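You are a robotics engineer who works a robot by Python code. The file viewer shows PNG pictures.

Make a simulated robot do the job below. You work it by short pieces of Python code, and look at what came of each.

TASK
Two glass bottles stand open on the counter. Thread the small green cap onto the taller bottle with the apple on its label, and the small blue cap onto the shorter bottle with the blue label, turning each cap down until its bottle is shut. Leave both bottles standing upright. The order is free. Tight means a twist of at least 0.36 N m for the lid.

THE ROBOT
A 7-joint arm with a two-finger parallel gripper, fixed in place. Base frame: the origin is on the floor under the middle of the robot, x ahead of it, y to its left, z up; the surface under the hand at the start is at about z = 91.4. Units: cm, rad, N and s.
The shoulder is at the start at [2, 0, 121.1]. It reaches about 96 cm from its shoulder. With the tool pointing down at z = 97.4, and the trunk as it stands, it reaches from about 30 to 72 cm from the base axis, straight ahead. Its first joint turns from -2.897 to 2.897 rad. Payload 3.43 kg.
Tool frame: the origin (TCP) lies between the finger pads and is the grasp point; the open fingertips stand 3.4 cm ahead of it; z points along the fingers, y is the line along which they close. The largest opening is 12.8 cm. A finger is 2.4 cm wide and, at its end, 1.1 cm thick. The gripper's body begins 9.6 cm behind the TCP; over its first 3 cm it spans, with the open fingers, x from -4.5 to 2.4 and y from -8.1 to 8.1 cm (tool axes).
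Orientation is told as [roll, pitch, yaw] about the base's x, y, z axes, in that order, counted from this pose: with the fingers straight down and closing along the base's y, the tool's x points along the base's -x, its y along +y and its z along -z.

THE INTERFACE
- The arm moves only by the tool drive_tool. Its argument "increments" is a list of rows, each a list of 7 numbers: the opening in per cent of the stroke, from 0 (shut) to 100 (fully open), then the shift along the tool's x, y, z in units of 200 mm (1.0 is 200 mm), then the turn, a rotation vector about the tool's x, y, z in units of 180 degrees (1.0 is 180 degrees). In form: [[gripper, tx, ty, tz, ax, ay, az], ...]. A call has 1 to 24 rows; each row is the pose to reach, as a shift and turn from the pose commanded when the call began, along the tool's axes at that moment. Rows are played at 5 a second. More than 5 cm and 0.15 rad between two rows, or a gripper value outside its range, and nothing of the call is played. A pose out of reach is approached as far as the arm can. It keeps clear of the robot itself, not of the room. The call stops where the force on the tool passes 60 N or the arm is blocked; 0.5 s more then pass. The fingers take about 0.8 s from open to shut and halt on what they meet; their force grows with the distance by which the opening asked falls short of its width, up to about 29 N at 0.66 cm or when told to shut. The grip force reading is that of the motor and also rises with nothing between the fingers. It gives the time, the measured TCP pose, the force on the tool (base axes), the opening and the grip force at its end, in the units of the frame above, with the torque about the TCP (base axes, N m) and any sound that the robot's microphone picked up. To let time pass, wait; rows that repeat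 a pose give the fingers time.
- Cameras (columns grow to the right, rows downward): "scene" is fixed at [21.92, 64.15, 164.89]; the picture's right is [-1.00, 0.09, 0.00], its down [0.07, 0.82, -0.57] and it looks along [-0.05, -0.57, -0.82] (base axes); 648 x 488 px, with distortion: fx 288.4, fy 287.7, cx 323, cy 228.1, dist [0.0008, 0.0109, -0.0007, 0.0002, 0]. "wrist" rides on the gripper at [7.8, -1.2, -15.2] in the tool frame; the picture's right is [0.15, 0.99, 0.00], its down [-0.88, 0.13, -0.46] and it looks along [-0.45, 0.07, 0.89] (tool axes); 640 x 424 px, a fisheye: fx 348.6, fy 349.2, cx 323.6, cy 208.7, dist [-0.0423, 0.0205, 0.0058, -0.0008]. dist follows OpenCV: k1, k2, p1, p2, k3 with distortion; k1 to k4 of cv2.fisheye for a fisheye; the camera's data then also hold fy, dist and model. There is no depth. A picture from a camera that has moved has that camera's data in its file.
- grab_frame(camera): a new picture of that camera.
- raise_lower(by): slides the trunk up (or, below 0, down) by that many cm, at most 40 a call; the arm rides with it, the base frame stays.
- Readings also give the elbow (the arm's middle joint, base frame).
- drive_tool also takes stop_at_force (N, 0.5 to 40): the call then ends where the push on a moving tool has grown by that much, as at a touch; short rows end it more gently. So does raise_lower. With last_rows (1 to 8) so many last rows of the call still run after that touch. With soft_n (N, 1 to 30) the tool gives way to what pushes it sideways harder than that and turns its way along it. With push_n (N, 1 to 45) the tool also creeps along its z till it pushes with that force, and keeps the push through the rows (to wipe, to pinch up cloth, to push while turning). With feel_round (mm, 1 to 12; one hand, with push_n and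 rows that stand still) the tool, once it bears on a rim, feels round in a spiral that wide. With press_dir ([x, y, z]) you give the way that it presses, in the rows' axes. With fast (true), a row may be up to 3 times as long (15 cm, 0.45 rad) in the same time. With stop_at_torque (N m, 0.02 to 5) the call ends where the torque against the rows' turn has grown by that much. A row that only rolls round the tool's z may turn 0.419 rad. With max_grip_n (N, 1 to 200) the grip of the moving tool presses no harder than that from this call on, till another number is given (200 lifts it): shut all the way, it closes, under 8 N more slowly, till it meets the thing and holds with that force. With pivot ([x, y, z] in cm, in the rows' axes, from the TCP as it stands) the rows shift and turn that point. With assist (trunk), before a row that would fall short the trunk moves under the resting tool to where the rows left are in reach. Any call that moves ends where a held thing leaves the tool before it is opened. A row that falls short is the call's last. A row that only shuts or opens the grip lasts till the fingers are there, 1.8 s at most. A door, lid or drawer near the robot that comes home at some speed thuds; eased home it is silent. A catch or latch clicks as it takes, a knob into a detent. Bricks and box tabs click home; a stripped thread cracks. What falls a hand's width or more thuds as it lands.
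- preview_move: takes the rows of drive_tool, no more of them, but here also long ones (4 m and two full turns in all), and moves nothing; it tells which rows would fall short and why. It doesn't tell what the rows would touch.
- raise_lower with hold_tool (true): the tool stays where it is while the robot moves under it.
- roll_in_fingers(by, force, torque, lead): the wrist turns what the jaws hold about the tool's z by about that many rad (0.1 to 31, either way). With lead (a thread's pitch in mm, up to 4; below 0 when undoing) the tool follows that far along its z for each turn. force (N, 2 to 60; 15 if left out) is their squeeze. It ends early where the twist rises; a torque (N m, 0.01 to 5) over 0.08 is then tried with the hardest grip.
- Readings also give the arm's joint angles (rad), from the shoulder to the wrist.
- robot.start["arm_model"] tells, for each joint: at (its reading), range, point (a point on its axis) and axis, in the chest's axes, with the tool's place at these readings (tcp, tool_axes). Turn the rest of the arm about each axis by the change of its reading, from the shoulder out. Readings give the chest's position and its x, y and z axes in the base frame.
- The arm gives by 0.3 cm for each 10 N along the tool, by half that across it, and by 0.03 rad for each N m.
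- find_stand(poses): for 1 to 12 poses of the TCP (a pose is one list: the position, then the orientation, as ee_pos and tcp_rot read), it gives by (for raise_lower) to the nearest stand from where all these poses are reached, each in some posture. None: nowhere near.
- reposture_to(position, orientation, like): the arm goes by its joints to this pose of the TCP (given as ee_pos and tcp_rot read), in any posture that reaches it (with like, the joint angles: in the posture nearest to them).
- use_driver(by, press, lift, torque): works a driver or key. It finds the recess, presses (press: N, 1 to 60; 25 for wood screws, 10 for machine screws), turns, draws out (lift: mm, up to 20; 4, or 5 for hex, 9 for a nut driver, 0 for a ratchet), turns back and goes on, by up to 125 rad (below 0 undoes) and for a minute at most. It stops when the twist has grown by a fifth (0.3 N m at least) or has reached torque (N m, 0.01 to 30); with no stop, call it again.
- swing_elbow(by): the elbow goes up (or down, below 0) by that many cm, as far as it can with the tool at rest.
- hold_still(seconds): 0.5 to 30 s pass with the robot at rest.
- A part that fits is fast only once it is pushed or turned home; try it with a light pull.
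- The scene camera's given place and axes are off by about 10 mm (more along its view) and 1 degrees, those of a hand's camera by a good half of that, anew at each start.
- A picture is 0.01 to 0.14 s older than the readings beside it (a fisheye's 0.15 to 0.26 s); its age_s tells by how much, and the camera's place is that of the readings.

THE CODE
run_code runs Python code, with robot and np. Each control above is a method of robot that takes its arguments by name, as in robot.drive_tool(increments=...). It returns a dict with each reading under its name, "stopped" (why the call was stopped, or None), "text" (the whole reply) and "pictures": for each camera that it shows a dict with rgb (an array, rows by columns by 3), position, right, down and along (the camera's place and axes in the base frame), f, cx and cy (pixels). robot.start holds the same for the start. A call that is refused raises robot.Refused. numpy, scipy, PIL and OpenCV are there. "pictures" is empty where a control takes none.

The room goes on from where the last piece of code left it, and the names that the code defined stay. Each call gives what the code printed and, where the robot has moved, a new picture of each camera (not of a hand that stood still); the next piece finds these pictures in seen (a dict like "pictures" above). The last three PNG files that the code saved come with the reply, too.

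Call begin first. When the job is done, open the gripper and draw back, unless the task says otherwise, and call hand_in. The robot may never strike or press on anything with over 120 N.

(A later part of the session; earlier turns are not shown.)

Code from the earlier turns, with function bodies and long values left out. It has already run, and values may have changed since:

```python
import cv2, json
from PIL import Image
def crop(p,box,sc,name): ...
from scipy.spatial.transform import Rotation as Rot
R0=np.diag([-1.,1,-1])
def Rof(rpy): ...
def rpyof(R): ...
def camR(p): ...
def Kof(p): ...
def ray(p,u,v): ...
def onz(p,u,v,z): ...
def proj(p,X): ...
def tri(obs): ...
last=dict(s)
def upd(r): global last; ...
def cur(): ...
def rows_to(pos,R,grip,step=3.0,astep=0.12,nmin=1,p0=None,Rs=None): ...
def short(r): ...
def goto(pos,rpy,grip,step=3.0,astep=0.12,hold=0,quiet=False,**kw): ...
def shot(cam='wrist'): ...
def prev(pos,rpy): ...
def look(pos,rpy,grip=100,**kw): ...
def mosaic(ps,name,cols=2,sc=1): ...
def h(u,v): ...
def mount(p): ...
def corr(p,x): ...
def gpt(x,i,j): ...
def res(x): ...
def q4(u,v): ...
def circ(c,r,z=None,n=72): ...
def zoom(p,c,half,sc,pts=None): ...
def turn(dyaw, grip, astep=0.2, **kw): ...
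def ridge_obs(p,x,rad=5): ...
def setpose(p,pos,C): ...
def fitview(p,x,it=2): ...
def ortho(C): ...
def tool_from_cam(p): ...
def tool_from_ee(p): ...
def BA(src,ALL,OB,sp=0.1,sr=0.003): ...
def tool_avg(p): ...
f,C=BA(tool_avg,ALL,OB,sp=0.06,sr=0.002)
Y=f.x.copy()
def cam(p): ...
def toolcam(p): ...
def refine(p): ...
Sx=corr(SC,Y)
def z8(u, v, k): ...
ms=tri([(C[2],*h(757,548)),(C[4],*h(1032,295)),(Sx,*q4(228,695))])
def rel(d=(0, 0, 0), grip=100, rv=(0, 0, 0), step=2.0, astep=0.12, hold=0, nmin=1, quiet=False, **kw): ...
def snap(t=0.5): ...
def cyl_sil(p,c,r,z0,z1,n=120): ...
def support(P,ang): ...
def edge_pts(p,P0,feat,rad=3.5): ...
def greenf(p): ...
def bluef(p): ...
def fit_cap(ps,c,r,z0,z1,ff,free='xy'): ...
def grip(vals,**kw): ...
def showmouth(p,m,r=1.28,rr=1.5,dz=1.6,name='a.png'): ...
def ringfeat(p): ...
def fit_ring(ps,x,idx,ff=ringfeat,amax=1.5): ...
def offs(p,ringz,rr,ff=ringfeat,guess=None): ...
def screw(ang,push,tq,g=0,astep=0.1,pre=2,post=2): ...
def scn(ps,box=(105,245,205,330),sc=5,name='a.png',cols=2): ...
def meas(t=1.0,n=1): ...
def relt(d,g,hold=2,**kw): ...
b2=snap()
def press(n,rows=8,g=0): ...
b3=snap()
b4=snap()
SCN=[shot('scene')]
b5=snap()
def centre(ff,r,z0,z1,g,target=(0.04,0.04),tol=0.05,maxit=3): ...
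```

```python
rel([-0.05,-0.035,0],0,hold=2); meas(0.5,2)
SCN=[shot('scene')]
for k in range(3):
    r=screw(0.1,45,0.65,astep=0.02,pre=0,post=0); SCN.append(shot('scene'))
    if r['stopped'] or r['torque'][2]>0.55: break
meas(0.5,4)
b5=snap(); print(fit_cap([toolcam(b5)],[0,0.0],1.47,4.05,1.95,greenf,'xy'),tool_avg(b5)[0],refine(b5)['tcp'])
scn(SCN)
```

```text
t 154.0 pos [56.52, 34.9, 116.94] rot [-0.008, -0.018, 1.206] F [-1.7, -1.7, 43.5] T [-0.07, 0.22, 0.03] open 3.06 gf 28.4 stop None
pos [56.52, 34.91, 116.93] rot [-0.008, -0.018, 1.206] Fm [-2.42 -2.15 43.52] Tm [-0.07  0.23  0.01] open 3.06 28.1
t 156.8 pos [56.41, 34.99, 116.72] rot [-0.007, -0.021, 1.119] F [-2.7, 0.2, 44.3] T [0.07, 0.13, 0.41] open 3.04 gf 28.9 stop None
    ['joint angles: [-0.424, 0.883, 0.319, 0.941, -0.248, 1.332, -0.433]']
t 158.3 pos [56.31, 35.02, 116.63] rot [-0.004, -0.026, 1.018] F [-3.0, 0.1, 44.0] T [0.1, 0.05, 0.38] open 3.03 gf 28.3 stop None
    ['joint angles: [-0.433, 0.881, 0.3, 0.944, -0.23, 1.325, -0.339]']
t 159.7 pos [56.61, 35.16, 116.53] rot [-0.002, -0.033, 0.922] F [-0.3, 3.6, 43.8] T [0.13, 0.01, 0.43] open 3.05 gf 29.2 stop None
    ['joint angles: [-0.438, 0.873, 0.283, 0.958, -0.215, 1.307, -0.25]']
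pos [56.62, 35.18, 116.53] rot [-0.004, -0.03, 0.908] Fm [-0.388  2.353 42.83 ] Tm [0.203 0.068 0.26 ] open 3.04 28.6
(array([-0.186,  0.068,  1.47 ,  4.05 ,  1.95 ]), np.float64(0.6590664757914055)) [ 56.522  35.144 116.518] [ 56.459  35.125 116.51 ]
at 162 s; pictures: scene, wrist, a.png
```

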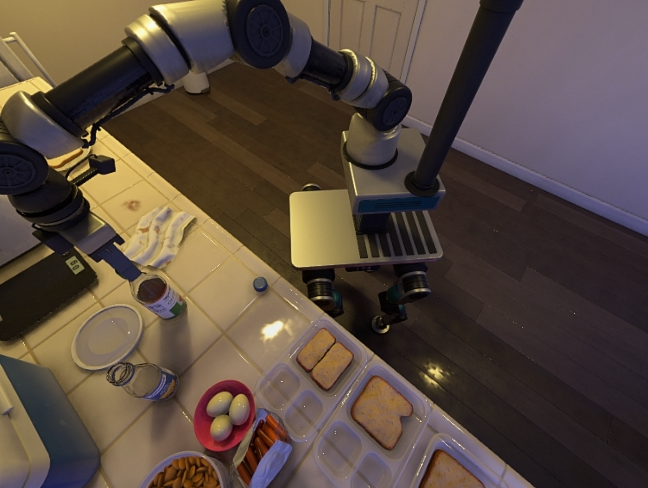

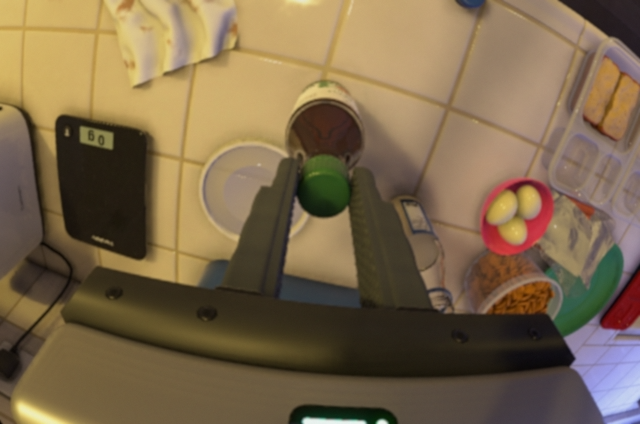

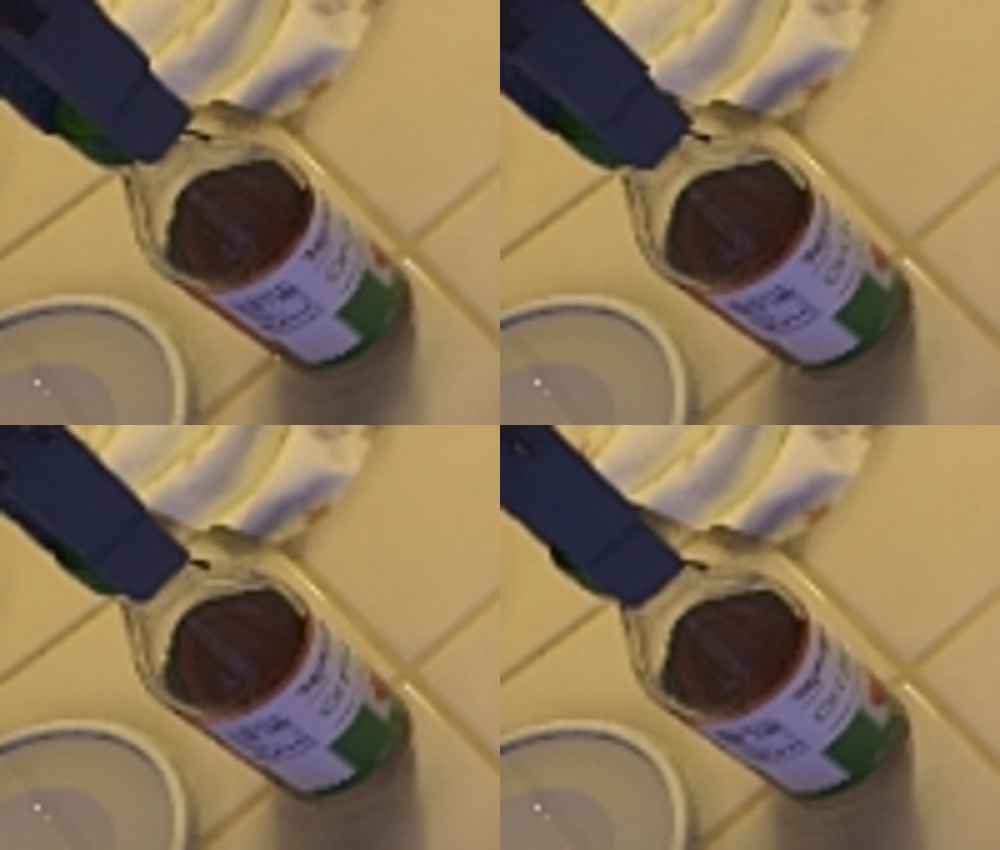

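```python
press(15,6); press(1,8); meas(0.5,2)
grip([22,25,28,32,36,36])
goto([56.45,35.1,117.1],[0,0,1.2],36,hold=2)
centre(greenf,1.47,4.3,2.2,36)
grip([28,25,22,15,0,0]); meas(0.5,2)
press(25,6); press(43,7); meas(0.5,2)
SCN=[shot('scene')]
r=screw(0.16,44,0.65,astep=0.04,pre=0,post=0); SCN.append(shot('scene'))
print([robot.grab_frame(camera='scene')['torque'] for i in range(1)] if 'torque' in robot.grab_frame(camera='scene') else robot.grab_frame(camera='scene').keys())
scn(SCN)
```

```text
t 163.6 pos [56.64, 35.18, 116.54] rot [-0.002, -0.024, 0.905] F [0.8, 2.6, 15.8] T [0.32, -0.1, 0.08] open 3.04 gf 29.1 stop None
t 165.4 pos [56.54, 35.08, 116.56] rot [0.0, -0.013, 0.905] F [1.2, 2.0, 1.9] T [0.34, -0.23, 0.03] open 3.04 gf 29.2 stop None
pos [56.52, 35.08, 116.56] rot [0.003, -0.011, 0.903] Fm [1.07 1.8  2.11] Tm [ 0.34  -0.155  0.02 ] open 3.04 28.7
t 168.4 pos [56.56, 34.93, 116.46] rot [0.005, -0.003, 0.902] F [-0.7, -0.3, 0.6] T [0.0, -0.01, -0.04] open 4.56 gf 0.1 stop None
t 169.6 pos [56.59, 35.19, 116.98] rot [0.002, 0.003, 1.201] F [0.1, -0.1, -1.4] T [0.01, 0.0, -0.02] open 4.56 gf 0.0 stop None
offset [-0.172 -0.118] 0.2111562134991729 [ 56.507  35.166 116.985]
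offset [ 0.018 -0.05 ] 0.11633255569233825 [ 56.542  35.356 117.059]
offset [-0.054  0.072] 0.2531922962400337 [ 56.634  35.257 117.067]
t 174.8 pos [56.7, 35.29, 117.22] rot [0.003, 0.003, 1.201] F [0.5, 0.2, 1.3] T [0.02, 0.0, 0.06] open 3.06 gf 28.7 stop None
pos [56.7, 35.29, 117.22] rot [0.002, 0.003, 1.201] Fm [ 0.155  0.025 -0.24 ] Tm [0.01  0.025 0.025] open 3.06 28.6
t 177.2 pos [56.68, 35.28, 117.21] rot [-0.001, -0.003, 1.2] F [0.2, -0.7, 24.2] T [-0.13, 0.22, 0.02] open 3.06 gf 28.2 stop None
t 178.8 pos [56.67, 35.27, 117.19] rot [-0.007, -0.011, 1.2] F [-1.8, -1.2, 42.5] T [-0.08, 0.11, 0.01] open 3.06 gf 28.7 stop None
pos [56.67, 35.27, 117.18] rot [-0.007, -0.011, 1.2] Fm [-1.215 -1.515 42.74 ] Tm [-0.075  0.15   0.005] open 3.06 28.3
t 181.8 pos [56.55, 35.35, 116.78] rot [-0.008, -0.018, 1.054] F [-1.3, -0.2, 42.0] T [-0.05, 0.08, 0.27] open 3.06 gf 28.4 stop None
    ['joint angles: [-0.443, 0.892, 0.295, 0.916, -0.236, 1.344, -0.372]']
dict_keys(['stopped', 'text', 'taken', 'pictures'])
at 182 s; pictures: scene, wrist, a.png
```

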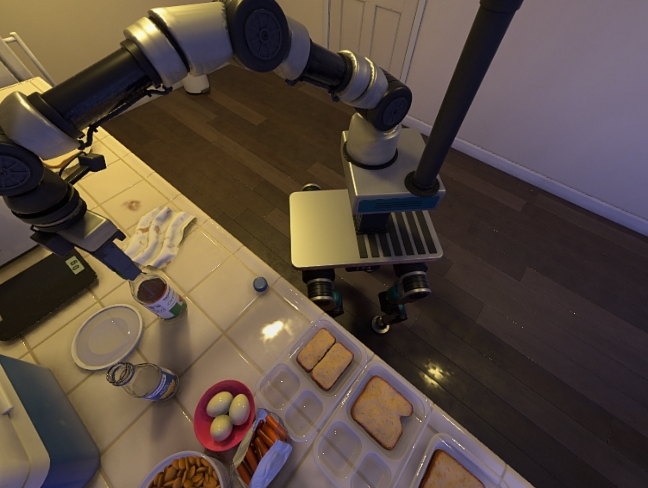

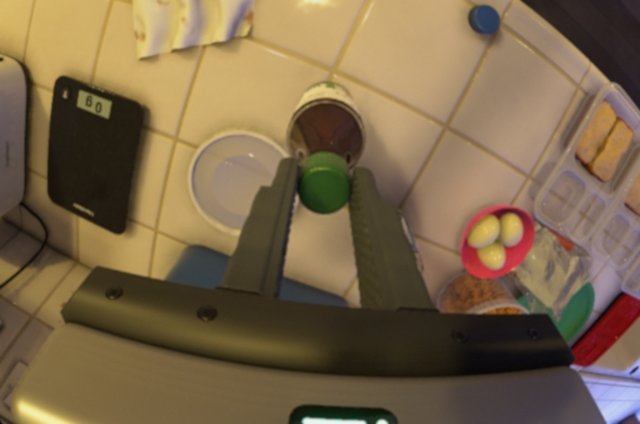

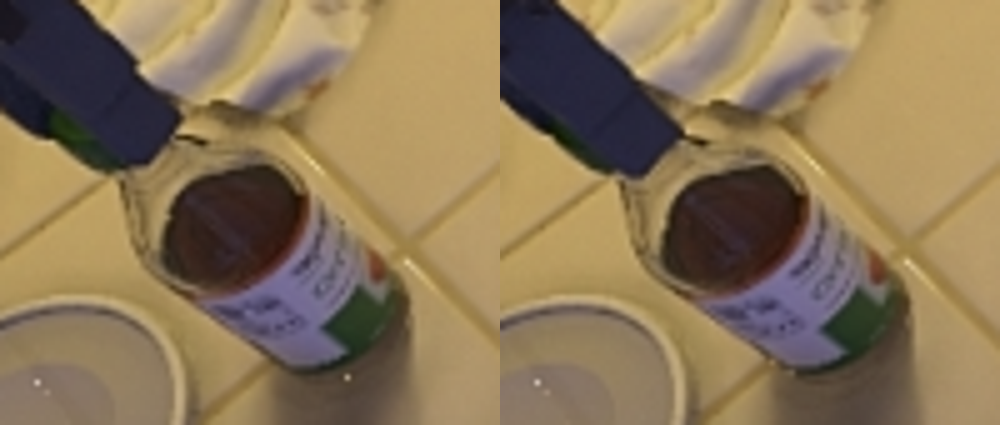

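```python
def release(g):
    press(15,6); press(1,8); grip([22,25,28,32,g,g] if g<40 else [26,29,32,36,g,g])
release(36)
goto([56.55,35.3,117.0],[0,0,1.2],36,hold=2)
centre(greenf,1.47,4.2,2.1,36,tol=0.07)
grip([28,25,22,15,0,0]); meas(0.5,2)
press(25,6); press(41,7); meas(0.5,2)
SCN=[shot('scene')]
for k in range(5):
    r=screw(0.06,41,0.65,astep=0.02,pre=0,post=0); SCN.append(shot('scene'))
    if r['stopped'] or r['ee_pos'][2]<116.7: break
scn([SCN[0],SCN[-1]])
```

```text
t 183.3 pos [56.54, 35.37, 116.78] rot [-0.008, -0.013, 1.045] F [-0.9, 0.7, 15.1] T [0.19, -0.01, 0.11] open 3.04 gf 28.5 stop None
t 185.2 pos [56.55, 35.37, 116.78] rot [-0.004, -0.005, 1.042] F [-0.5, 1.9, 1.1] T [0.28, -0.01, -0.03] open 3.04 gf 28.2 stop None
t 186.9 pos [56.56, 35.27, 116.74] rot [-0.005, 0.002, 1.041] F [0.1, 0.9, 0.8] T [0.02, -0.01, -0.02] open 4.57 gf 0.0 stop None
t 187.9 pos [56.73, 35.28, 116.85] rot [0.004, -0.002, 1.199] F [-0.4, -0.8, -0.3] T [0.0, 0.03, -0.02] open 4.57 gf 0.1 stop None
offset [-0.083  0.036] 0.28374334739891083 [ 56.64   35.276 116.842]
offset [0.014 0.006] 0.35050849162669806 [ 56.62   35.402 116.961]
t 191.1 pos [56.68, 35.41, 117.02] rot [0.004, -0.002, 1.199] F [0.8, 0.0, 0.7] T [0.02, 0.01, -0.02] open 3.07 gf 29.0 stop None
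pos [56.68, 35.41, 117.02] rot [0.004, -0.002, 1.199] Fm [-0.085 -0.08  -0.02 ] Tm [-0.015  0.015  0.025] open 3.07 28.4
t 193.5 pos [56.65, 35.41, 117.01] rot [0.001, -0.007, 1.2] F [-0.2, -0.1, 24.6] T [-0.03, 0.25, -0.03] open 3.07 gf 28.3 stop None
t 195.2 pos [56.64, 35.41, 116.99] rot [-0.006, -0.012, 1.199] F [-0.5, -1.4, 39.3] T [-0.08, 0.21, -0.01] open 3.07 gf 27.6 stop None
pos [56.65, 35.41, 116.99] rot [-0.007, -0.011, 1.199] Fm [-0.875 -0.755 39.26 ] Tm [-0.14   0.185 -0.01 ] open 3.07 28.2
t 197.4 pos [56.62, 35.46, 116.88] rot [-0.006, -0.013, 1.151] F [-1.4, -1.6, 40.6] T [-0.1, 0.11, 0.43] open 3.08 gf 28.6 stop None
    ['joint angles: [-0.438, 0.897, 0.311, 0.908, -0.246, 1.354, -0.466]']
t 198.5 pos [56.59, 35.5, 116.86] rot [-0.003, -0.02, 1.094] F [-2.0, -0.7, 39.6] T [-0.07, 0.12, 0.4] open 3.08 gf 28.9 stop None
    ['joint angles: [-0.44, 0.894, 0.302, 0.913, -0.232, 1.347, -0.414]']
t 199.5 pos [56.69, 35.45, 116.81] rot [-0.003, -0.02, 1.039] F [-2.0, 0.4, 39.3] T [-0.03, 0.08, 0.45] open 3.07 gf 28.3 stop None
    ['joint angles: [-0.445, 0.892, 0.29, 0.916, -0.223, 1.342, -0.36]']
t 200.6 pos [56.51, 35.49, 116.72] rot [0.001, -0.022, 0.971] F [-0.3, -0.6, 41.1] T [0.01, 0.06, 0.39] open 3.08 gf 28.2 stop None
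    ['joint angles: [-0.449, 0.888, 0.278, 0.922, -0.213, 1.337, -0.297]']
t 201.7 pos [56.56, 35.6, 116.52] rot [-0.001, -0.02, 0.907] F [-0.2, 1.0, 38.4] T [0.02, 0.07, 0.37] open 3.08 gf 28.3 stop None
    ['joint angles: [-0.457, 0.888, 0.264, 0.923, -0.206, 1.335, -0.237]']
at 202 s; pictures: scene, wrist, a.png
```

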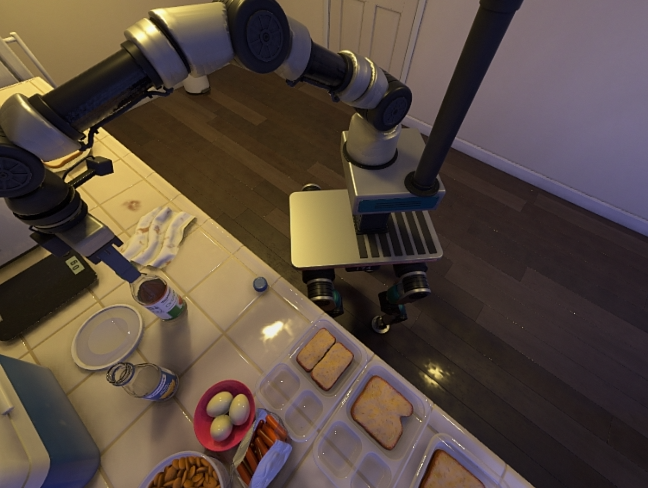

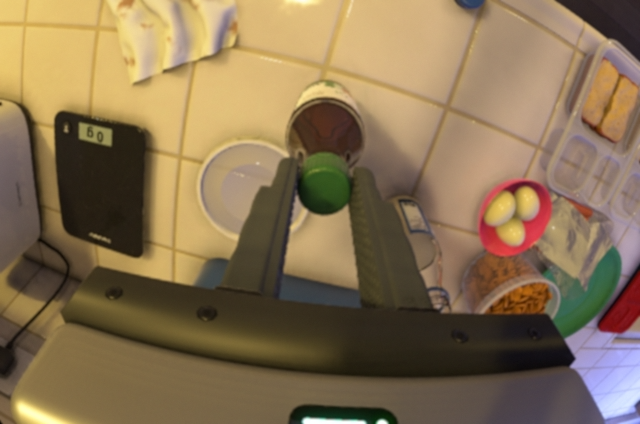

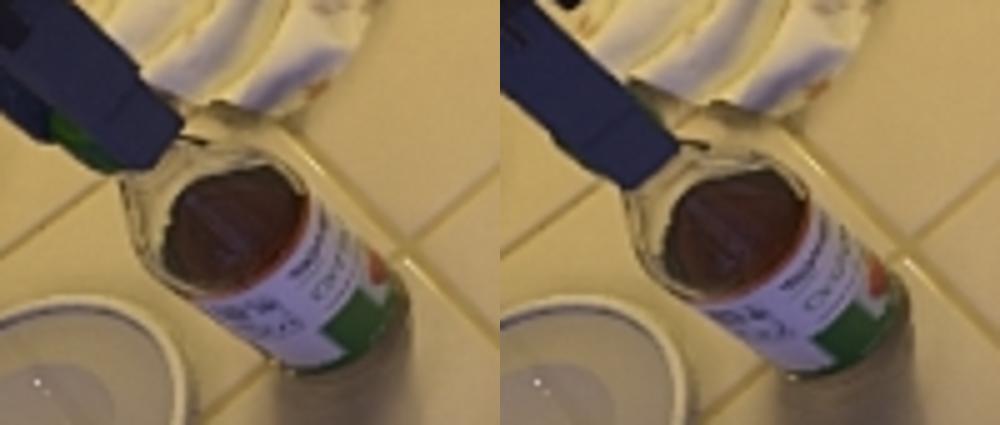

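```python
release(36)
goto([56.5,35.45,117.0],[0,0,0.3],36,hold=2)
b=centre(greenf,1.47,4.2,2.1,36,tol=0.07)
sN=shot('scene')
def unwrap(p,c,r,z0,z1,a0=0,a1=2*np.pi,px=20):
    A=np.arange(a0,a1,1/(px*r)); Z=np.arange(z1,z0,-1/px)
    AA,ZZ=np.meshgrid(A,Z); P=np.c_[c[0]+r*np.cos(AA.ravel()),c[1]+r*np.sin(AA.ravel()),ZZ.ravel()]
    uv=proj(p,P).reshape(*AA.shape,2).astype(np.float32)
    return cv2.remap(p['rgb'],uv[...,0],uv[...,1],cv2.INTER_CUBIC)
t=refine(b)['tcp']; print(t)
u0=unwrap(Sx,[56.72,34.84],3.4,91.4,104,0.8,4.4,px=40); u1=unwrap(corr(sN,Y),t,3.4,91.4,104,0.8,4.4,px=40)
mosaic([u0,u1],'a.png',cols=1)
```

```text
t 203.2 pos [56.57, 35.62, 116.52] rot [0.003, -0.015, 0.897] F [-0.5, 0.5, 15.4] T [0.22, -0.05, 0.16] open 3.04 gf 28.3 stop None
t 205.0 pos [56.58, 35.46, 116.64] rot [0.007, -0.008, 0.896] F [-0.4, 2.4, 2.3] T [0.31, -0.03, 0.0] open 3.04 gf 27.7 stop None
t 207.0 pos [56.62, 35.38, 116.46] rot [0.006, -0.001, 0.894] F [0.0, -0.5, -0.7] T [-0.04, -0.01, 0.03] open 4.68 gf 0.0 stop None
t 208.7 pos [56.55, 35.52, 117.06] rot [-0.002, -0.002, 0.302] F [-0.5, 0.8, -0.3] T [-0.01, -0.01, 0.01] open 4.68 gf 0.1 stop None
offset [ 0.086 -0.008] 0.24931806715437688 [ 56.544  35.498 117.044]
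offset [-0.062  0.056] 0.19871874414423019 [ 56.456  35.367 117.072]
offset [-0.022 -0.041] 0.1587174516416212 [ 56.395  35.524 117.087]
[ 56.454  35.511 117.039]
at 212 s; pictures: scene, wrist, a.png
```

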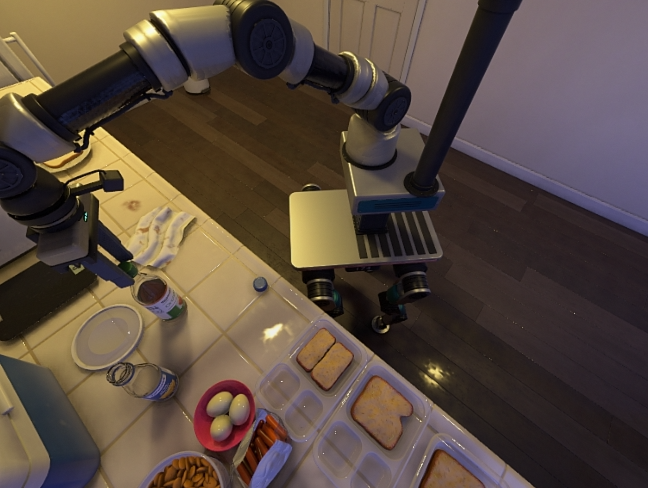

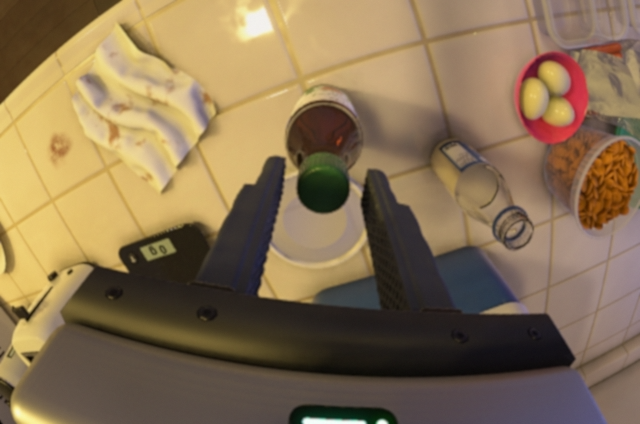

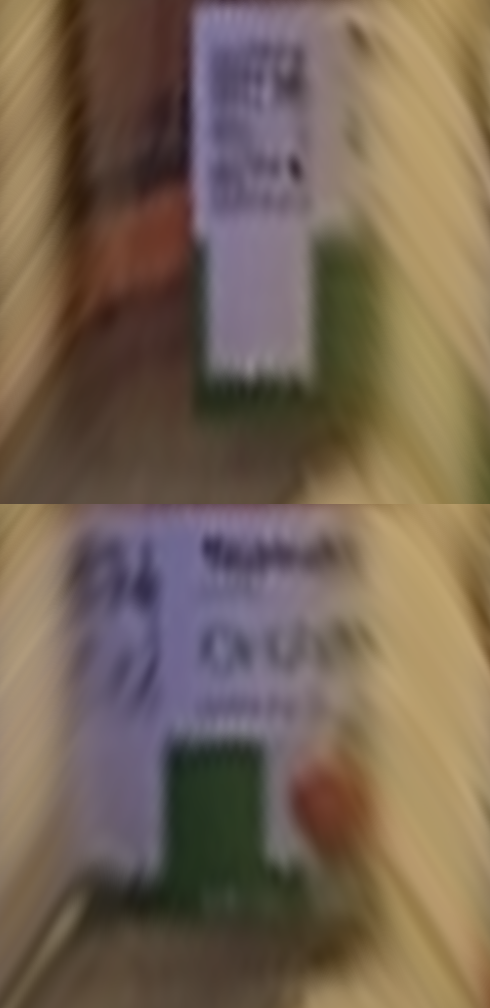

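```python
rel([0,0,-0.2],36,hold=1)
grip([28,25,22,15,0,0])
rel([0,0,1.2],0,step=0.25,hold=2); meas(0.5,2)
rel([0.25,-0.65,0],0,rv=[0,0,1.09],astep=0.08,hold=3); meas(0.5,2)
rel([0,0,-1.5],0,step=0.12,stop_at_force=6); meas(0.5,2)
```

```text
t 212.3 pos [56.48, 35.52, 116.98] rot [-0.002, -0.002, 0.302] F [0.1, 1.0, 0.5] T [0.03, -0.01, 0.02] open 4.68 gf 0.0 stop None
t 213.9 pos [56.48, 35.49, 116.93] rot [-0.003, -0.002, 0.304] F [-0.8, 0.2, -0.2] T [-0.02, -0.03, 0.0] open 3.03 gf 28.6 stop None
t 215.4 pos [56.48, 35.59, 117.94] rot [-0.003, 0.0, 0.302] F [0.2, -0.5, -7.9] T [0.01, 0.02, 0.02] open 3.03 gf 28.3 stop None
pos [56.51, 35.6, 117.93] rot [-0.003, 0.0, 0.302] Fm [ 0.09   0.05  -7.575] Tm [-0.005  0.01  -0.005] open 3.03 28.4
t 219.9 pos [56.74, 34.8, 118.02] rot [-0.003, -0.002, 1.396] F [-0.2, -0.3, -7.1] T [0.04, 0.01, 0.01] open 3.03 gf 28.2 stop None
pos [56.74, 34.79, 118.02] rot [-0.003, -0.002, 1.394] Fm [ 0.025 -0.25  -7.61 ] Tm [ 0.    0.01 -0.01] open 3.03 28.3
t 224.3 pos [56.8, 34.83, 116.91] rot [-0.003, 0.0, 1.394] F [-0.2, 0.5, -5.0] T [-0.02, 0.01, 0.01] open 3.03 gf 28.7 stop stopped in row 13: the force on the tool changed by as much as was asked; the commanded pose now lies on the row's line, as far along as the tool got
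pos [56.81, 34.83, 116.92] rot [-0.003, 0.0, 1.394] Fm [-0.535 -0.145 -5.055] Tm [-0.025  0.005  0.025] open 3.03 29.0
at 225 s; pictures: scene, wrist
```

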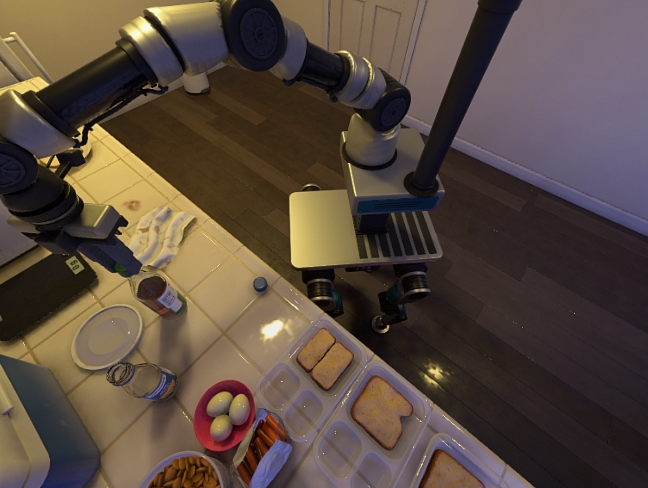

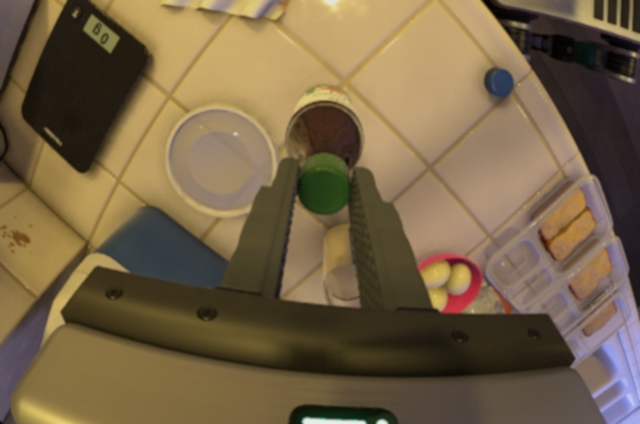

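```python
rel([0,0,-0.22],0,step=0.1,hold=2); meas(0.5,1)
grip([22,25,28,32,40,50,50])
rel([0,0,5],50,step=1.5)
goto([48,36,123],[0,0,0.7],60)
def Rtilt(az,th):
    # fingers tilted outward along azimuth az by th
    return Rot.from_euler('z',az).as_matrix()@Rot.from_euler('y',-th).as_matrix()@R0
Rg=Rtilt(0.65,0.7); print(Rg, rpyof(Rg))
ms0=ms[0]
pre=ms0+np.array([0,0,-1.0])-Rg[:,2]*11
print(pre, prev(pre,Rg)); print(prev(ms0+np.array([0,0,-1.0])-Rg[:,2]*1.5,Rg))
print('bowl',tri([(C[3],*h(628,560)),(C[2],*h(933,350)),(Sx,*q4(660,870))]))
```

```text
t 226.4 pos [56.81, 34.83, 116.91] rot [-0.003, 0.0, 1.394] F [-1.1, 0.8, -1.7] T [-0.05, 0.0, 0.0] open 3.03 gf 28.6 stop None
pos [56.8, 34.83, 116.91] rot [-0.003, -0.002, 1.394] Fm [-0.52 -0.62 -0.76] Tm [-0.03 -0.01  0.01] open 3.03 28.5
t 230.1 pos [56.75, 34.82, 116.94] rot [-0.004, -0.002, 1.394] F [-0.6, -0.4, -0.7] T [0.01, -0.01, 0.03] open 6.38 gf 0.0 stop None
t 231.6 pos [56.57, 34.85, 121.56] rot [-0.003, -0.002, 1.394] F [0.1, -0.3, -0.5] T [-0.03, 0.02, -0.03] open 6.38 gf 0.1 stop None
t 233.4 pos [47.99, 36.08, 123.21] rot [-0.001, 0.0, 0.699] F [0.4, -0.1, 0.6] T [-0.02, 0.01, -0.01] open 7.67 gf 0.0 stop None
[[-0.609 -0.605  0.513]
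 [-0.463  0.796  0.39 ]
 [-0.644  0.    -0.765]] [ 0.   -0.7   0.65]
[ 49.151  48.736 117.488] every row is in reach
every row is in reach
bowl (array([40.084, 60.013, 94.266]), [array([-1.3,  0.2]), array([-0.2,  1.2]), array([ 1.9, -1.2])])
at 233 s; pictures: scene, wrist
```

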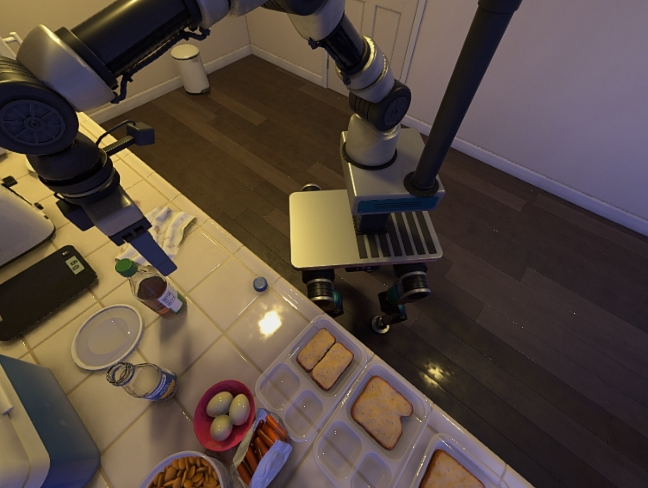

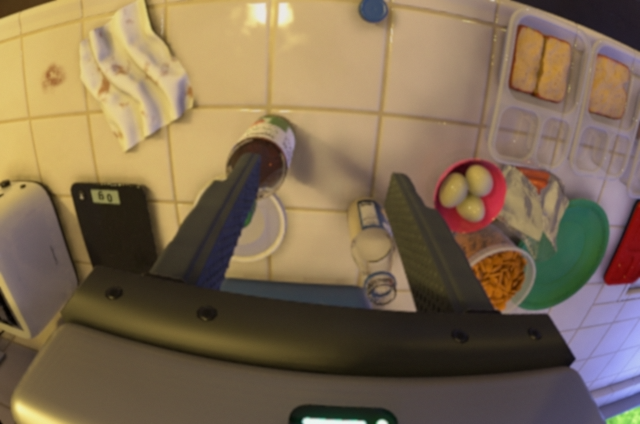

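```python
goto([47,46,122],Rg,60,step=2.0,astep=0.1)
goto(pre,Rg,60,step=1.5,hold=2); print(last['joint angles'],last['elbow'])
k1=snap(); qk=refine(k1); print(qk['tcp'],qk['n'])
def prof(p,c,prs,sc=6,half=75,cz=103):
    pts=[(proj(p,circ(c,r,z)),col) for r,z,col in prs]
    return zoom(p,proj(p,[c[0],c[1],cz])[0],half,sc,pts)
Image.fromarray(prof(qk,ms0,[(1.55,110.1,(255,0,0)),(1.85,108.4,(0,255,255)),(2.8,91.4,(0,255,0)),(2.8,100,(255,255,0))],sc=7)).save('a.png')
```

```text
t 235.6 pos [47.27, 46.07, 121.81] rot [-0.001, -0.7, 0.652] F [0.5, -0.1, 0.7] T [-0.01, 0.03, -0.02] open 7.67 gf 0.0 stop None
t 237.2 pos [49.12, 48.58, 117.55] rot [-0.003, -0.7, 0.651] F [-0.5, -0.7, 0.5] T [0.02, -0.02, -0.02] open 7.67 gf 0.1 stop None
[-0.864, 0.538, -0.023, 1.674, -0.454, 0.269, 0.597] [15.96, 16.33, 154.85]
[ 49.08   48.511 117.455] 104
at 238 s; pictures: scene, wrist, a.png
```

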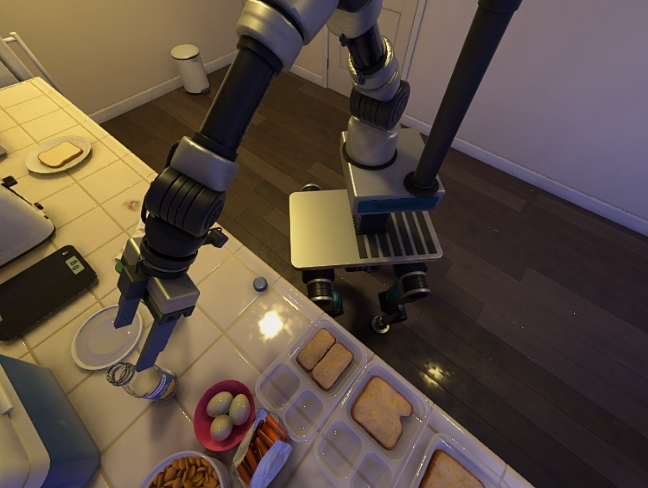

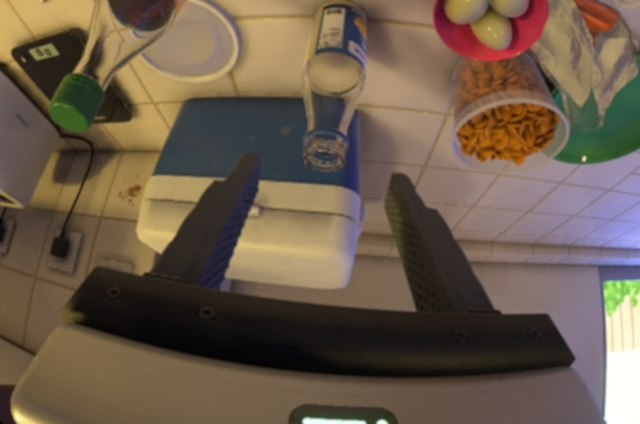

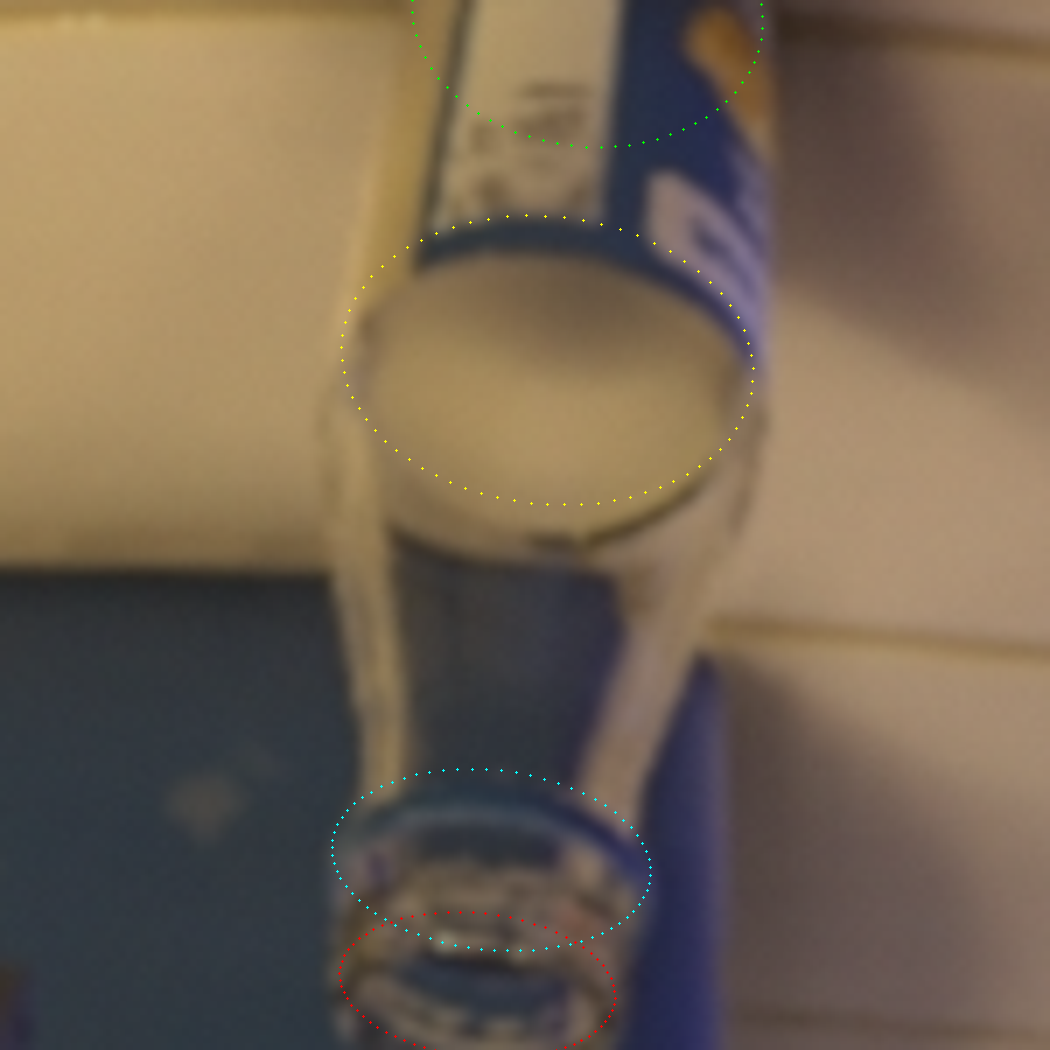

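```python
Rg=Rtilt(0.72,0.36)
gp=np.array([ms0[0],ms0[1],108.5])
tg=gp-Rg[:,2]*2.3
print(tg,prev(tg,Rg))
goto(tg-Rg[:,2]*6,Rg,60,step=1.5,astep=0.08,hold=2); print(last['joint angles'],last['elbow'])
k2=snap(); qk2=refine(k2); print(qk2['tcp'],qk2['n'])
Image.fromarray(prof(qk2,ms0,[(1.6,110.1,(255,0,0)),(1.85,108.4,(0,255,255)),(2.95,91.4,(0,255,0)),(2.95,100,(255,255,0))],sc=7,cz=105)).save('a.png')
```

```text
[ 54.183  52.49  110.653] every row is in reach
t 239.3 pos [52.43, 51.04, 116.18] rot [0.006, -0.359, 0.716] F [0.8, -0.5, -0.5] T [0.02, -0.03, -0.02] open 7.67 gf 0.0 stop None
[-0.665, 0.829, 0.262, 1.086, -0.279, 0.897, 0.227] [24.21, 18.56, 147.55]
[ 52.453  51.049 116.166] 121
at 240 s; pictures: scene, wrist, a.png
```

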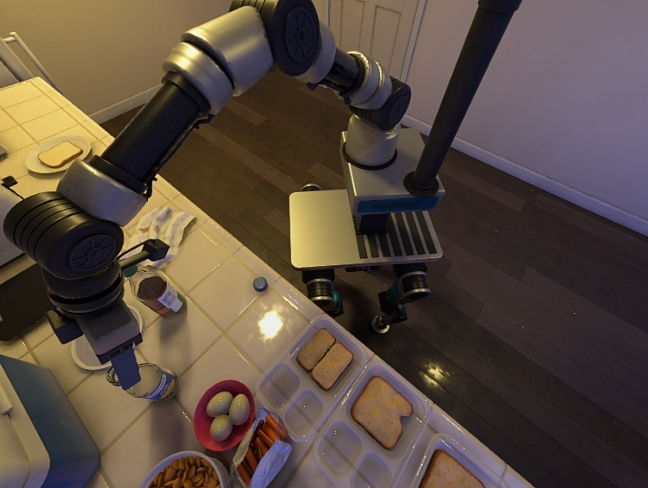

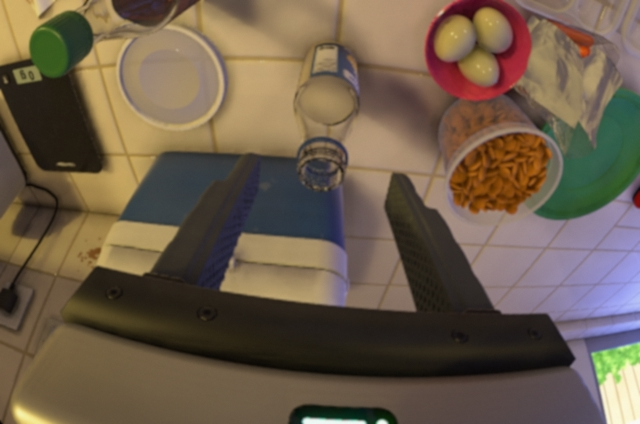

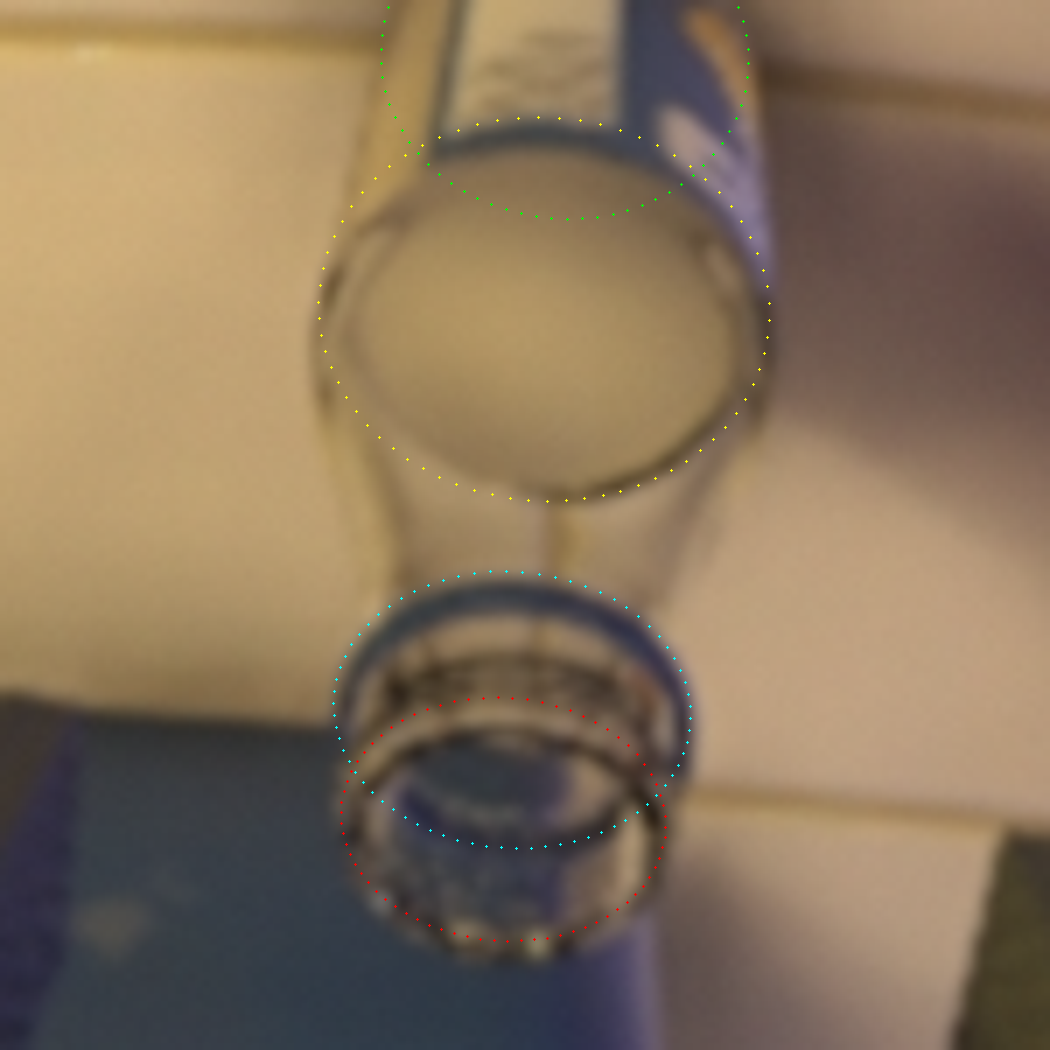

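```python
gp=np.array([54.8,53.03,108.65]); tg=gp-Rg[:,2]*2.2
goto(tg,Rg,50,step=0.8,hold=2,stop_at_force=5)
k3=snap(); qk3=refine(k3); print(qk3['tcp'],qk3['n'], qk3['R'].T@(gp-qk3['tcp']))
im=zoom(qk3,(325,180),70,7,[(proj(qk3,circ(gp,1.6,110.3)),(255,0,0)),(proj(qk3,circ(gp,1.85,108.5)),(0,255,255)),(proj(toolcam(k3),np.array([[0,0,z] for z in np.arange(0,3.5,.2)])),(255,255,0))]); Image.fromarray(im).save('a.png')
```

```text
t 243.0 pos [54.28, 52.63, 110.86] rot [-0.006, -0.358, 0.721] F [-0.3, 0.4, 0.1] T [0.01, 0.02, 0.02] open 6.38 gf 0.1 stop None
[ 54.343  52.551 110.778] 109 [0.132 0.075 2.224]
at 244 s; pictures: scene, wrist, a.png
```

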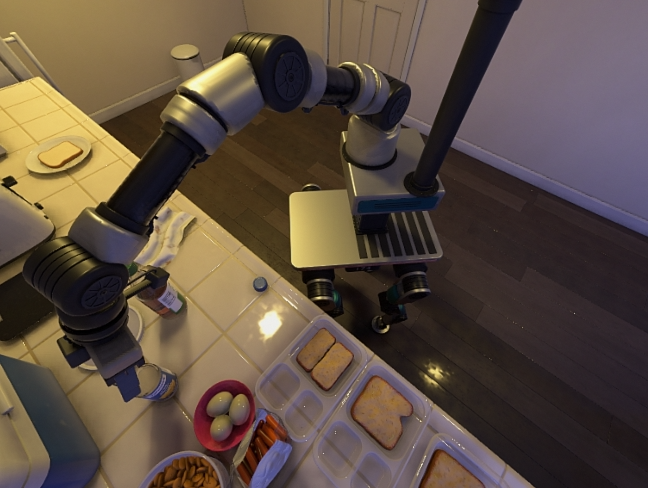

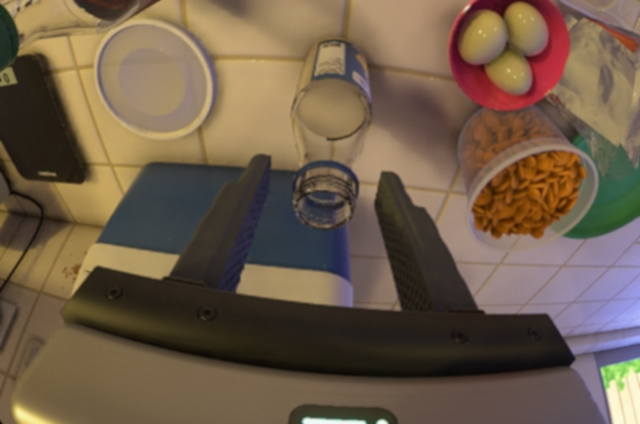

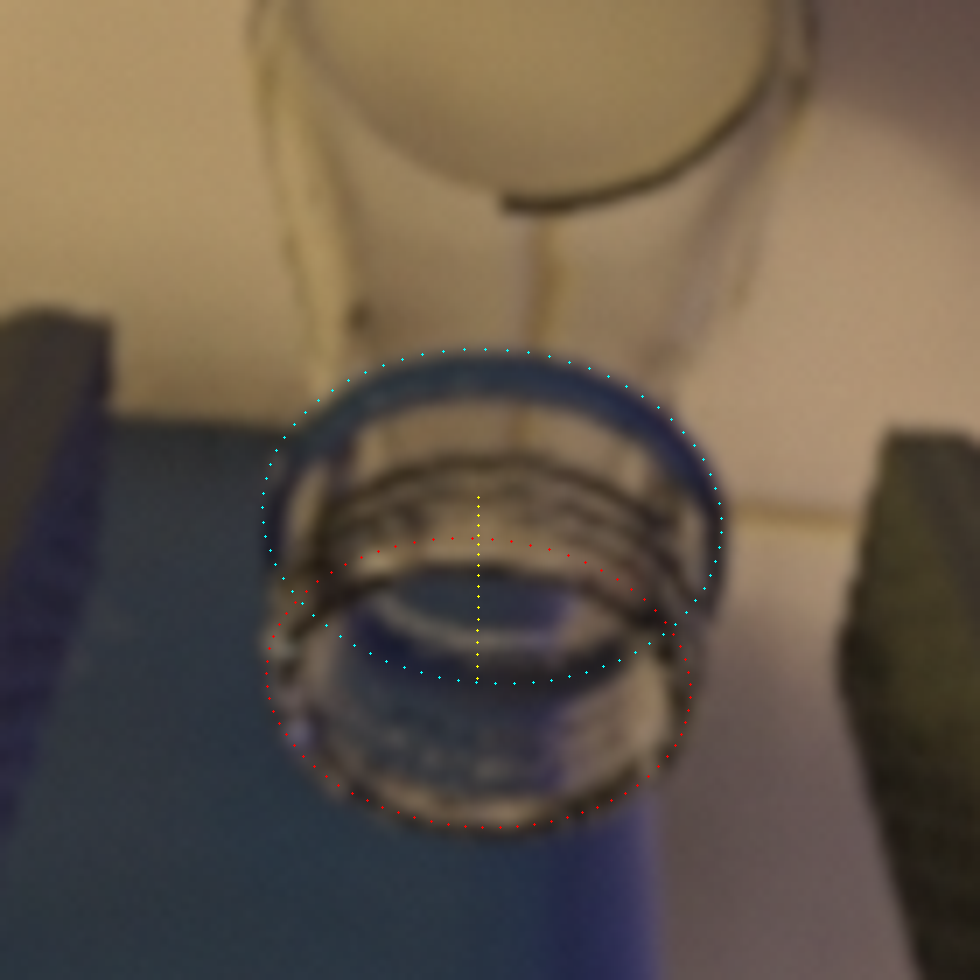

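```python
relt([0.08,0.05,0],50)
grip([42,36,33,31,29,27,25,22,15,0,0]); meas(0.5,2)
rel([0,0,1.6],0,step=0.25,hold=3); meas(0.5,3)
k4=snap(); qk4=refine(k4); print(qk4['tcp'],qk4['n'])
gq=qk4['tcp']+qk4['R']@np.array([0.05,0.03,2.22]); dz=gq[2]-108.65
im=zoom(qk4,(325,135),110,4,[(proj(qk4,circ(gq,1.6,110.3+dz)),(255,0,0)),(proj(qk4,circ(gq,1.85,108.5+dz)),(0,255,255)),(proj(qk4,circ(gq,2.97,91.6+dz)),(0,255,0))]); Image.fromarray(im).save('a.png')
```

```text
t 244.2 pos [54.21, 52.63, 110.78] rot [-0.005, -0.36, 0.721] F [0.0, 0.0, -0.5] T [0.01, -0.02, -0.01] open 6.38 gf 0.1 stop None
t 247.2 pos [54.21, 52.63, 110.78] rot [-0.006, -0.359, 0.722] F [-0.4, 1.1, -0.6] T [-0.01, -0.04, -0.04] open 3.17 gf 29.1 stop None
pos [54.21, 52.63, 110.78] rot [-0.006, -0.359, 0.722] Fm [ 0.375 -0.085 -0.1  ] Tm [ 0.015 -0.015 -0.01 ] open 3.17 28.5
t 250.3 pos [54.18, 52.65, 112.33] rot [-0.005, -0.358, 0.72] F [0.2, 0.0, -3.3] T [-0.02, 0.03, 0.01] open 3.17 gf 28.9 stop None
pos [54.18, 52.65, 112.33] rot [-0.005, -0.358, 0.72] Fm [ 0.02  -0.02  -3.447] Tm [-0.01  -0.003 -0.003] open 3.17 29.4
[ 54.262  52.511 112.368] 114
at 252 s; pictures: scene, wrist, a.png
```

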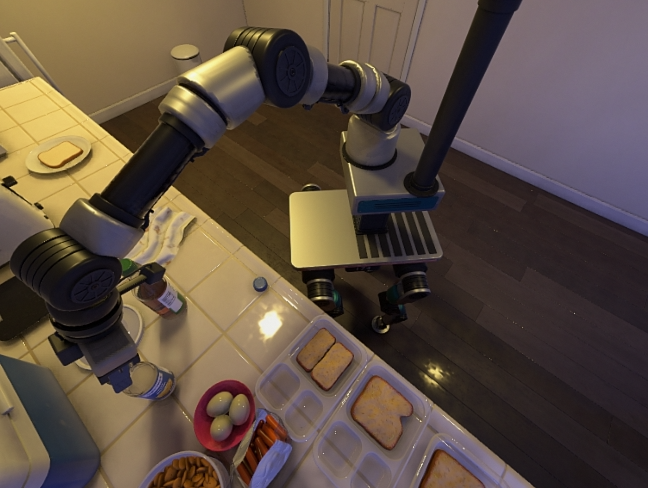

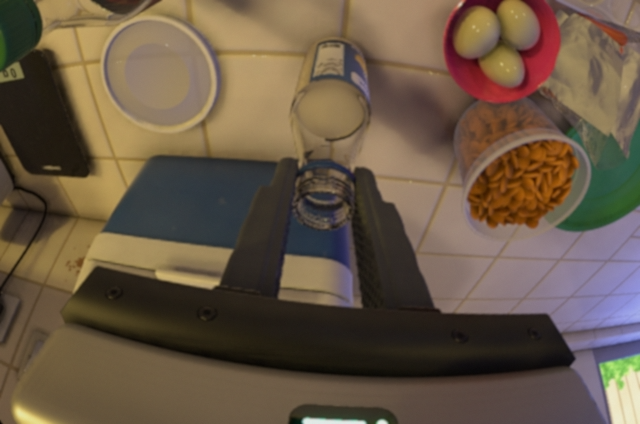

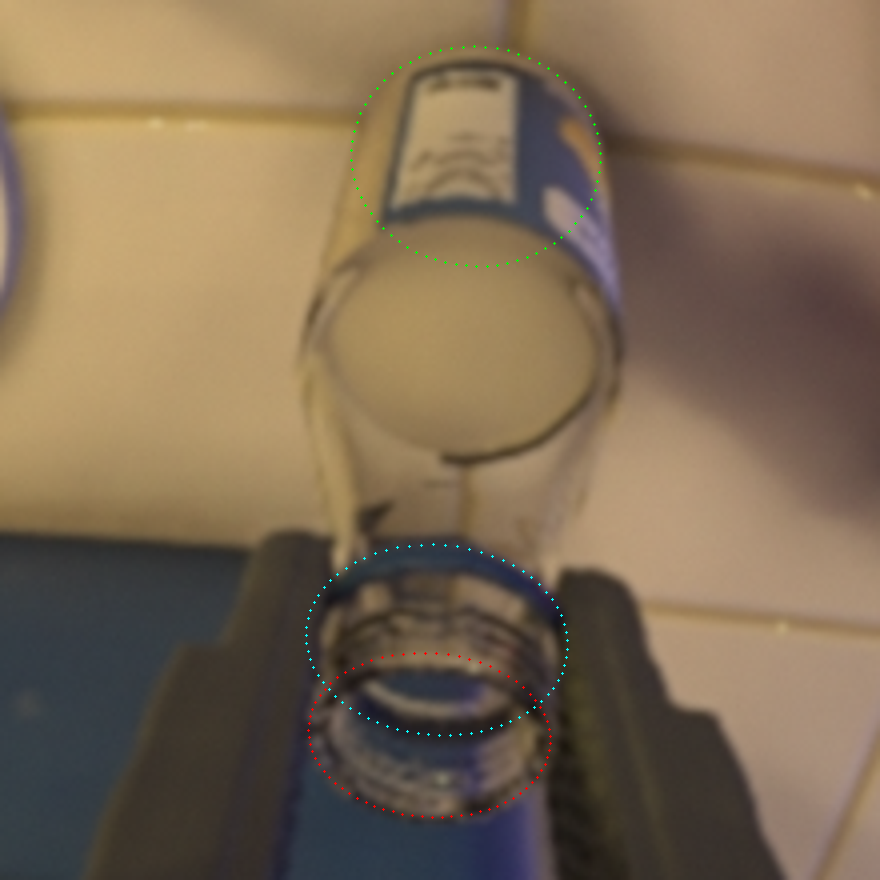

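```python
rel([-10.3,-12.0,0],0,step=0.8,hold=3); print(last['joint angles']); meas(0.5,2)
rel([0,0,-2.2],0,step=0.12,stop_at_force=3); meas(0.5,2)
k5=snap(); qk5=refine(k5); print(qk5['tcp'],qk5['n'])
gq=qk5['tcp']+qk5['R']@np.array([0.05,0.03,2.22]); dz=gq[2]-108.65; print(gq)
im=zoom(qk5,(325,135),110,4,[(proj(qk5,circ(gq,1.6,110.3+dz)),(255,0,0)),(proj(qk5,circ(gq,1.85,108.5+dz)),(0,255,255)),(proj(qk5,circ(gq,2.97,91.6+dz)),(0,255,0))]); Image.fromarray(im).save('a.png')
```

```text
t 257.0 pos [43.93, 40.48, 112.3] rot [-0.005, -0.358, 0.72] F [0.9, 0.2, -4.8] T [0.0, 0.03, 0.03] open 3.17 gf 28.3 stop None
[-0.595, 0.511, 0.237, 1.768, -0.281, 0.531, 0.279]
pos [43.93, 40.49, 112.29] rot [-0.005, -0.358, 0.72] Fm [-0.115  0.06  -3.755] Tm [-0.005  0.02   0.005] open 3.17 29.0
t 261.8 pos [43.98, 40.59, 110.8] rot [-0.005, -0.358, 0.72] F [-0.5, 0.1, -1.9] T [-0.01, 0.03, -0.02] open 3.17 gf 28.7 stop stopped in row 16: the force on the tool changed by as much as was asked; the commanded pose now lies on the row's line, as far along as the tool got
pos [43.99, 40.59, 110.8] rot [-0.006, -0.356, 0.722] Fm [-0.285 -0.38  -2.85 ] Tm [-0.045  0.015  0.005] open 3.17 28.2
[ 43.983  40.574 110.82 ] 175
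[ 44.519  41.069 108.723]
at 263 s; pictures: scene, wrist, a.png
```

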